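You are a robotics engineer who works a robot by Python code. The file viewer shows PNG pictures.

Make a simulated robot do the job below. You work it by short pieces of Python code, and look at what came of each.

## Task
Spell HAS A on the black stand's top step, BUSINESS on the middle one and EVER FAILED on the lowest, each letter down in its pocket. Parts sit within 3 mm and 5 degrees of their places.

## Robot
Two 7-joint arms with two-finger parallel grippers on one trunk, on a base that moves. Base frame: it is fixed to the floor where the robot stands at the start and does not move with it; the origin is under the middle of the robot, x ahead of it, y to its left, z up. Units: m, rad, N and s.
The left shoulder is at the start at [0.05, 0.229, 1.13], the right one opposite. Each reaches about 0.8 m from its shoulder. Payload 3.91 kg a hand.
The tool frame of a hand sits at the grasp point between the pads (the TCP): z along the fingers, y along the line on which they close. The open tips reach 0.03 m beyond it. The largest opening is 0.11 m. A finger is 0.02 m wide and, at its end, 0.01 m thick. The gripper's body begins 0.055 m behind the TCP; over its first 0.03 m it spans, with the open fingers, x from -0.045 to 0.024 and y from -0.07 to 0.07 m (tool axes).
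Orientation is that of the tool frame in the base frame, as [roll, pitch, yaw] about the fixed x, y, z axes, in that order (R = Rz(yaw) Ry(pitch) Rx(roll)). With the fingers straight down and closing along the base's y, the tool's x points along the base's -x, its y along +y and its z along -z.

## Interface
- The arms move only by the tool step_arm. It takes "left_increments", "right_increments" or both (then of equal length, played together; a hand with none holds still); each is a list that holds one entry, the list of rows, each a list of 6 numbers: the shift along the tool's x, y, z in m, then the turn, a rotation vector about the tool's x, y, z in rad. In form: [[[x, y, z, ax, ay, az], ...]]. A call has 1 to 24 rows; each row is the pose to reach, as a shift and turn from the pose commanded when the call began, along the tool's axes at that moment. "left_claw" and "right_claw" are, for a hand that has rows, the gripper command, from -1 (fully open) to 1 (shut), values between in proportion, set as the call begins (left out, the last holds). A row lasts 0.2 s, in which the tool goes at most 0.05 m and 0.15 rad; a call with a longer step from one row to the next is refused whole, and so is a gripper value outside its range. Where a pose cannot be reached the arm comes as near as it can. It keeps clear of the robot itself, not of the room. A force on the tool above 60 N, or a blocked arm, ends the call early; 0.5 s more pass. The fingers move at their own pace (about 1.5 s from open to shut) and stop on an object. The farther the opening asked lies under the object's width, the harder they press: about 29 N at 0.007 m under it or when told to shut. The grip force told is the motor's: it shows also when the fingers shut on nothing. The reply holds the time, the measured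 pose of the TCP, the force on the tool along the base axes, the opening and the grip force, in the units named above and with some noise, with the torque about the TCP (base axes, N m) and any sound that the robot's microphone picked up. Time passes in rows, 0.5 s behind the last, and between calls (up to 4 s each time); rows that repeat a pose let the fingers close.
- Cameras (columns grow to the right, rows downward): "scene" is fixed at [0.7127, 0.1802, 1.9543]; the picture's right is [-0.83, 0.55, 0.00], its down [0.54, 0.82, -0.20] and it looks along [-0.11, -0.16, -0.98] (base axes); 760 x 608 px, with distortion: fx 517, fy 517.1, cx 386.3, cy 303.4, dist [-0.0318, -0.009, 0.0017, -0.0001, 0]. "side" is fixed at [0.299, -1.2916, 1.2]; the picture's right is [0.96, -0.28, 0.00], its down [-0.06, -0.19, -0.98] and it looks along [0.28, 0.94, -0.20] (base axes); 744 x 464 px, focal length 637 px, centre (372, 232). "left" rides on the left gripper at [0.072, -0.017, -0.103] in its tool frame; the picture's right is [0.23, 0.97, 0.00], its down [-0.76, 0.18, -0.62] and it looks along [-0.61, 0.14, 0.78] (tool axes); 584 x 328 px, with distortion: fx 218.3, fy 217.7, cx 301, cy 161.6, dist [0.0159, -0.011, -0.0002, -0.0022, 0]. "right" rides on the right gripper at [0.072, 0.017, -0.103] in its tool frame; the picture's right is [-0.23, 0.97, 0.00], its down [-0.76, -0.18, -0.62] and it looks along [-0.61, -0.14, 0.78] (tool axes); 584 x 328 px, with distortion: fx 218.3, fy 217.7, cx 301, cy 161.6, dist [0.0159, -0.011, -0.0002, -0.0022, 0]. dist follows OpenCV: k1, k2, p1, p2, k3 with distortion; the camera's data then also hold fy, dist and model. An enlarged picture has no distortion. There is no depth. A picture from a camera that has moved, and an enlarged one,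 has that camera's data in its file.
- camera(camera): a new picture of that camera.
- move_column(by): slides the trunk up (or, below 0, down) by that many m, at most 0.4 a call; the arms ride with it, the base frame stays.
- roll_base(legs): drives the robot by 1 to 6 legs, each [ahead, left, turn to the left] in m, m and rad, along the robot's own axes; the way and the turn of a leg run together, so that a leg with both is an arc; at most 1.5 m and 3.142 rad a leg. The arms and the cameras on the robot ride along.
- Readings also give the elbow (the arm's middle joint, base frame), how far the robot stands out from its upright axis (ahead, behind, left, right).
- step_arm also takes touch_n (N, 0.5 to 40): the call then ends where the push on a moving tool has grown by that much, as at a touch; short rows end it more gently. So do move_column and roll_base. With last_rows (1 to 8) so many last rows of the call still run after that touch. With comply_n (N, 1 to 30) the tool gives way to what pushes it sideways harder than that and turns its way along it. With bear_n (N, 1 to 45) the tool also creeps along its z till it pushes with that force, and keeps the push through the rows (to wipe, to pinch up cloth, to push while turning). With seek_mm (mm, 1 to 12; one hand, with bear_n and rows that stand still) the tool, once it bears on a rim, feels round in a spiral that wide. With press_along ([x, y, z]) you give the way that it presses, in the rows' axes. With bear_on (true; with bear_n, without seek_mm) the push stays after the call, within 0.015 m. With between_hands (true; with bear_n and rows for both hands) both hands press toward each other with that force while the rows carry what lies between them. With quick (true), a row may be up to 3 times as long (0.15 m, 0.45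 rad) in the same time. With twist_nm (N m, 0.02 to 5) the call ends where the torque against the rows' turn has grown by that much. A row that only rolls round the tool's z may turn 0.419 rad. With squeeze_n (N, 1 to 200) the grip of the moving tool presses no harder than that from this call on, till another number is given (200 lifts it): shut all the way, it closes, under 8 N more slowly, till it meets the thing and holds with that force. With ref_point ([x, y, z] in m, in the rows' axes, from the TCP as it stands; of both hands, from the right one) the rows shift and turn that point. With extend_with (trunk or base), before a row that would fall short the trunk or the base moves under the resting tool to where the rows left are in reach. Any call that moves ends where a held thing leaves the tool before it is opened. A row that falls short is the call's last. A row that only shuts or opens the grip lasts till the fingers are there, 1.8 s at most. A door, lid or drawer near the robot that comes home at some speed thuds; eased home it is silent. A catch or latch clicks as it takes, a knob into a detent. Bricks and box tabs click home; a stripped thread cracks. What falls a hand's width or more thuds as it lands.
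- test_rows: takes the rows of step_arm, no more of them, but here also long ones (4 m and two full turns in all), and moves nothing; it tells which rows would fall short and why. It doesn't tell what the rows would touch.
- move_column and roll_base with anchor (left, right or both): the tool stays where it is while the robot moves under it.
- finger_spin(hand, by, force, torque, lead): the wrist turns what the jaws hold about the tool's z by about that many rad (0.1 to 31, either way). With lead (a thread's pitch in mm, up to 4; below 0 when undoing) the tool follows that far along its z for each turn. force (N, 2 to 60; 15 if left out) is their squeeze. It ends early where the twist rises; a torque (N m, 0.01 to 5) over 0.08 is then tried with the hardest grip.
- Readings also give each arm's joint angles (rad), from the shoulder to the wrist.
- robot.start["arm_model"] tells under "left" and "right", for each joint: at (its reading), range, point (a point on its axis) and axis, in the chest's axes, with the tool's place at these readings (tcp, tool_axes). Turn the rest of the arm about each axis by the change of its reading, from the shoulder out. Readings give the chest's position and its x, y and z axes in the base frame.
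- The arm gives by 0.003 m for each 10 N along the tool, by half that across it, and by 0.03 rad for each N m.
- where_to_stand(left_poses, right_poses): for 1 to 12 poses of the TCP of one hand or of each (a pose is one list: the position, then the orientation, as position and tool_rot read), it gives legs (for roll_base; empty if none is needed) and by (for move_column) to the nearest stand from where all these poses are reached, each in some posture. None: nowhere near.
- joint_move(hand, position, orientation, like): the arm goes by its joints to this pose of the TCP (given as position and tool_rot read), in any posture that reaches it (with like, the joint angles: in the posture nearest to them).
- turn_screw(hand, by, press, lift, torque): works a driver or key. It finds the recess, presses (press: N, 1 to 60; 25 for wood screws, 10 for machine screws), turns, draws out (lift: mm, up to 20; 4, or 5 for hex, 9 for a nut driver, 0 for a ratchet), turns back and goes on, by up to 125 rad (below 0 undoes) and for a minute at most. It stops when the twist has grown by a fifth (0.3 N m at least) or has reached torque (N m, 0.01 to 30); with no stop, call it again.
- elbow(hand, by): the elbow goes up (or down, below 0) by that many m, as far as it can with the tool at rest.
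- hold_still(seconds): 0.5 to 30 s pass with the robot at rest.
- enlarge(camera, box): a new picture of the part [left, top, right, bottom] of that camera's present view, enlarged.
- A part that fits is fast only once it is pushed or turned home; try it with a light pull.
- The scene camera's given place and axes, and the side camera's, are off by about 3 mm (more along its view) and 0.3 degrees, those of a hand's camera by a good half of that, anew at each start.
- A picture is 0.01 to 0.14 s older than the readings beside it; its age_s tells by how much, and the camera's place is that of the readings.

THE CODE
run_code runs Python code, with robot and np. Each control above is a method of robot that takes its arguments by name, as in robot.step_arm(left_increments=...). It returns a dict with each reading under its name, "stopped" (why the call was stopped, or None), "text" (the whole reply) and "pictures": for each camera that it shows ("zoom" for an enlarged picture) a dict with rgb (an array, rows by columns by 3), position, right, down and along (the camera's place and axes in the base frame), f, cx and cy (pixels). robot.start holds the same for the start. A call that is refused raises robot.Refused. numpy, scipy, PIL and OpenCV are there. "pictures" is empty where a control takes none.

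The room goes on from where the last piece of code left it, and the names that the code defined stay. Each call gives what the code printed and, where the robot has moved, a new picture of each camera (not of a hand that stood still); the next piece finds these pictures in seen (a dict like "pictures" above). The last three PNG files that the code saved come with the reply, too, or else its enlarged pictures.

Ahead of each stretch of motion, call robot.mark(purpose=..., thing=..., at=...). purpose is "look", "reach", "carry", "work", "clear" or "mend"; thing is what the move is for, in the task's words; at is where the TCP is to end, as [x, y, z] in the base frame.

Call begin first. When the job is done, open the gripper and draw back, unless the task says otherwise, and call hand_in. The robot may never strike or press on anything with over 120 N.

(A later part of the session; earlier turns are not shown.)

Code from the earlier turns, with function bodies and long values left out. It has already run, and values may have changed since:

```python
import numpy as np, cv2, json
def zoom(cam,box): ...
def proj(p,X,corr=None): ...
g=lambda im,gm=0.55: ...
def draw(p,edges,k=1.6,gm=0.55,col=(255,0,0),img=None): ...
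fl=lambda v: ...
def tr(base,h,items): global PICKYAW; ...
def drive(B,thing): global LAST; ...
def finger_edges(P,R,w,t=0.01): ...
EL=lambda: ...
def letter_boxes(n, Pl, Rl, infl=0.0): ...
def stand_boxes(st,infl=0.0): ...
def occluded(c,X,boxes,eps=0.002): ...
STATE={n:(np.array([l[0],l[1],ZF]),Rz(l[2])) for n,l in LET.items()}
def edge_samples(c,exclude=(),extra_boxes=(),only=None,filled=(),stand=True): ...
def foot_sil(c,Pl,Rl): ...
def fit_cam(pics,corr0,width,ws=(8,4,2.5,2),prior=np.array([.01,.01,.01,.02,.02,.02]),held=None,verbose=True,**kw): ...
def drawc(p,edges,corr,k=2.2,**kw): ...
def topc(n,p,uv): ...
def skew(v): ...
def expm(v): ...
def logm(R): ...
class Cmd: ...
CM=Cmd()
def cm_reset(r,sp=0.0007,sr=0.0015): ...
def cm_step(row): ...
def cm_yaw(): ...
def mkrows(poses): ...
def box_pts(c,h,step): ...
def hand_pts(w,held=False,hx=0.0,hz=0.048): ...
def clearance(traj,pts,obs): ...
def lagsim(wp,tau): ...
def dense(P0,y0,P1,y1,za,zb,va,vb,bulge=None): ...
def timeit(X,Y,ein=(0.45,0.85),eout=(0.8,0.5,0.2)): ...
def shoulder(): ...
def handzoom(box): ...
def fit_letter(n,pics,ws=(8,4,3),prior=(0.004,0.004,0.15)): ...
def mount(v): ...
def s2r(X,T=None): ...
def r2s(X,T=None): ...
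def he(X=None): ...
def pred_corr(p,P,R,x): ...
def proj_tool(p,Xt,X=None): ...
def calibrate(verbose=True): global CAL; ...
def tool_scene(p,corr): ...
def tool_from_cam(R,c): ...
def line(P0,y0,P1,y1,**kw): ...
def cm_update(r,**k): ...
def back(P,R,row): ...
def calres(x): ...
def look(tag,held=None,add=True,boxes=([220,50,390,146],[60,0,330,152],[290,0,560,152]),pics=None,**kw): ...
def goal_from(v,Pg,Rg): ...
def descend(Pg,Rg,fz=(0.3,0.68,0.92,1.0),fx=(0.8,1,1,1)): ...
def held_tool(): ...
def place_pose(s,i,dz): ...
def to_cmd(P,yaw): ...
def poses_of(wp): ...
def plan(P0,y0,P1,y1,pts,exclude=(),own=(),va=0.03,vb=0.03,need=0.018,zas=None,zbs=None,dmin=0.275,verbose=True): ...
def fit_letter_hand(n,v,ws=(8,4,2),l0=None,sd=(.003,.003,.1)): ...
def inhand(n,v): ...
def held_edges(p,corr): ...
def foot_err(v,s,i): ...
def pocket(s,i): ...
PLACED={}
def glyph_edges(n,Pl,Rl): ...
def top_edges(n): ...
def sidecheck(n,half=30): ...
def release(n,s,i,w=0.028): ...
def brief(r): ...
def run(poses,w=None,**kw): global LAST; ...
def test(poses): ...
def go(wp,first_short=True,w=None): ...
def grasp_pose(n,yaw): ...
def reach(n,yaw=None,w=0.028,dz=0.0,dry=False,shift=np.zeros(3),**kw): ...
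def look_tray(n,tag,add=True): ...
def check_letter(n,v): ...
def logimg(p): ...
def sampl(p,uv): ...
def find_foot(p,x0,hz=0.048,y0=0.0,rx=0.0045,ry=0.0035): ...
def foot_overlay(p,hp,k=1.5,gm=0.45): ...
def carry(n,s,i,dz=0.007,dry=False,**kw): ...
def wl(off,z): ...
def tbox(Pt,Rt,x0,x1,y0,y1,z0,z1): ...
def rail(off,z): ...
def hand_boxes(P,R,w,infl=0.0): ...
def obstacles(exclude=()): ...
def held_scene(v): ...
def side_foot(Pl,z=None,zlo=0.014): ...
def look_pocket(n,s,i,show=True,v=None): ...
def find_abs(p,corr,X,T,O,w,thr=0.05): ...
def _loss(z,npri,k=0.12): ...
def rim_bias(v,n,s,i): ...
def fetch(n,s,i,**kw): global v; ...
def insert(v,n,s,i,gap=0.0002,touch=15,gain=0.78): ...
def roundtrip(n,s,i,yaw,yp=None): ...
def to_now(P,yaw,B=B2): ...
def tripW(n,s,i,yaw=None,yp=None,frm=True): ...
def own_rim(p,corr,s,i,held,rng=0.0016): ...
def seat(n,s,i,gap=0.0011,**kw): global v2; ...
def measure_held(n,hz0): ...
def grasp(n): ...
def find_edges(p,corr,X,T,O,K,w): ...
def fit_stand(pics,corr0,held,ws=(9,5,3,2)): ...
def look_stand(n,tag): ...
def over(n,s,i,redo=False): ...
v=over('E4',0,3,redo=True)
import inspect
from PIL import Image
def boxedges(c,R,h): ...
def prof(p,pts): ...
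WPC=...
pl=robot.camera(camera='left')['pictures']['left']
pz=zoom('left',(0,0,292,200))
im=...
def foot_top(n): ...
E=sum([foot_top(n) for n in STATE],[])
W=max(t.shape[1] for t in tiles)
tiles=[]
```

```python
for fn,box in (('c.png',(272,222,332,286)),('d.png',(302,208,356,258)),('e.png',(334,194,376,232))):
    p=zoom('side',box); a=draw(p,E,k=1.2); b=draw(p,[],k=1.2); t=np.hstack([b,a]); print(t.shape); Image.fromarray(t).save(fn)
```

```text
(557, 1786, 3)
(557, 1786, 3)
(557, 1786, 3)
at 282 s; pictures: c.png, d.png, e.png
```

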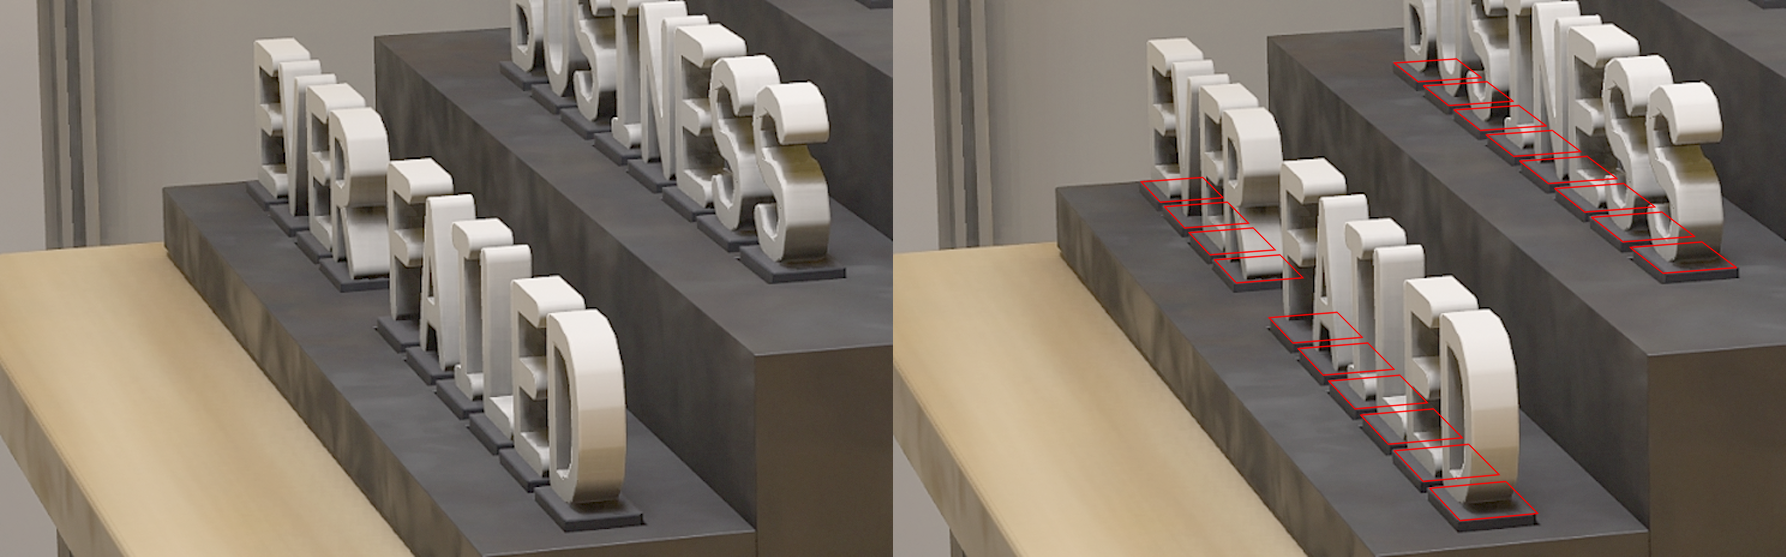

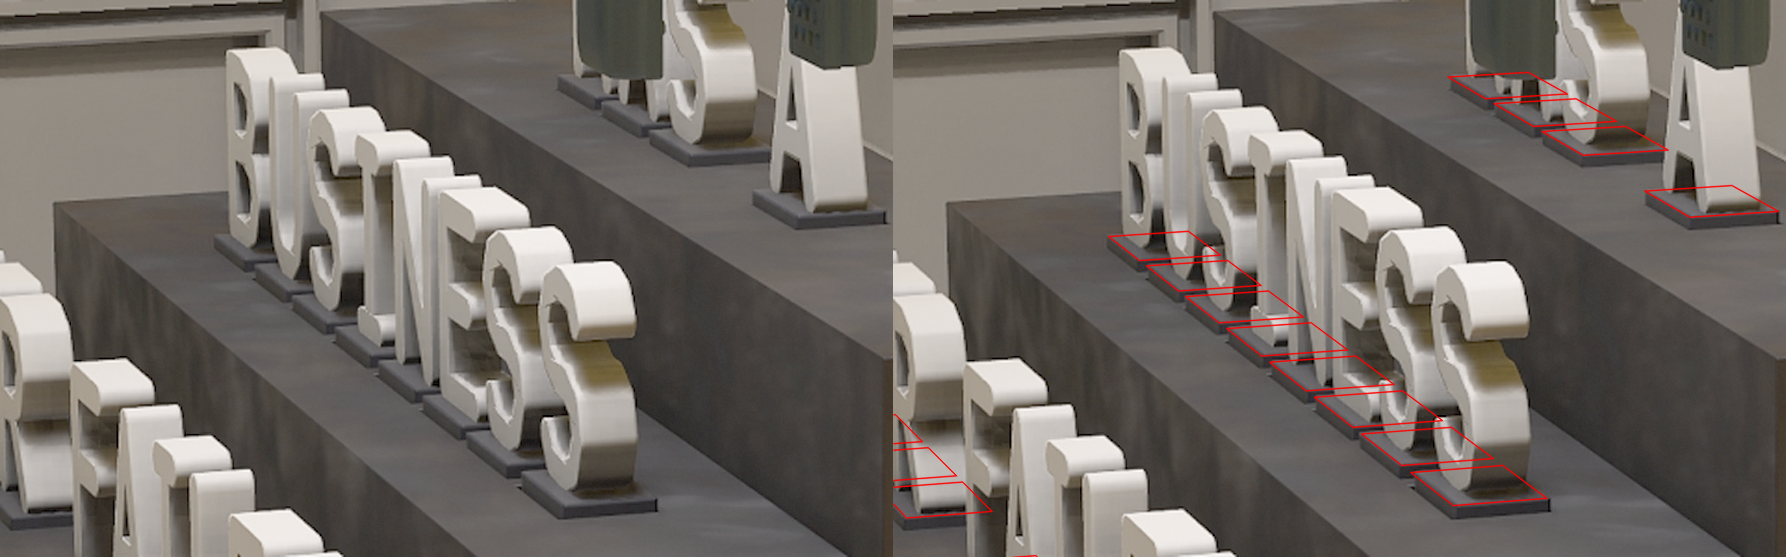

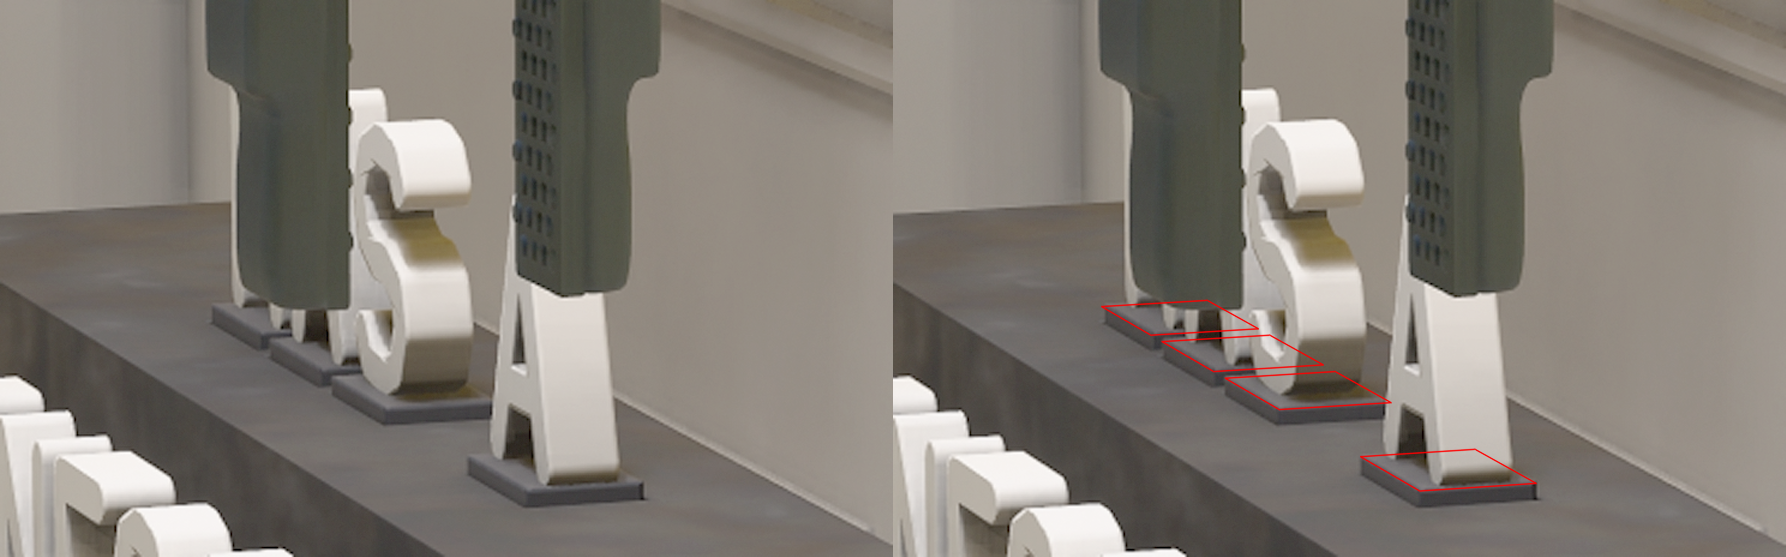

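Request:
hand_in()

```text
Handed in.
```

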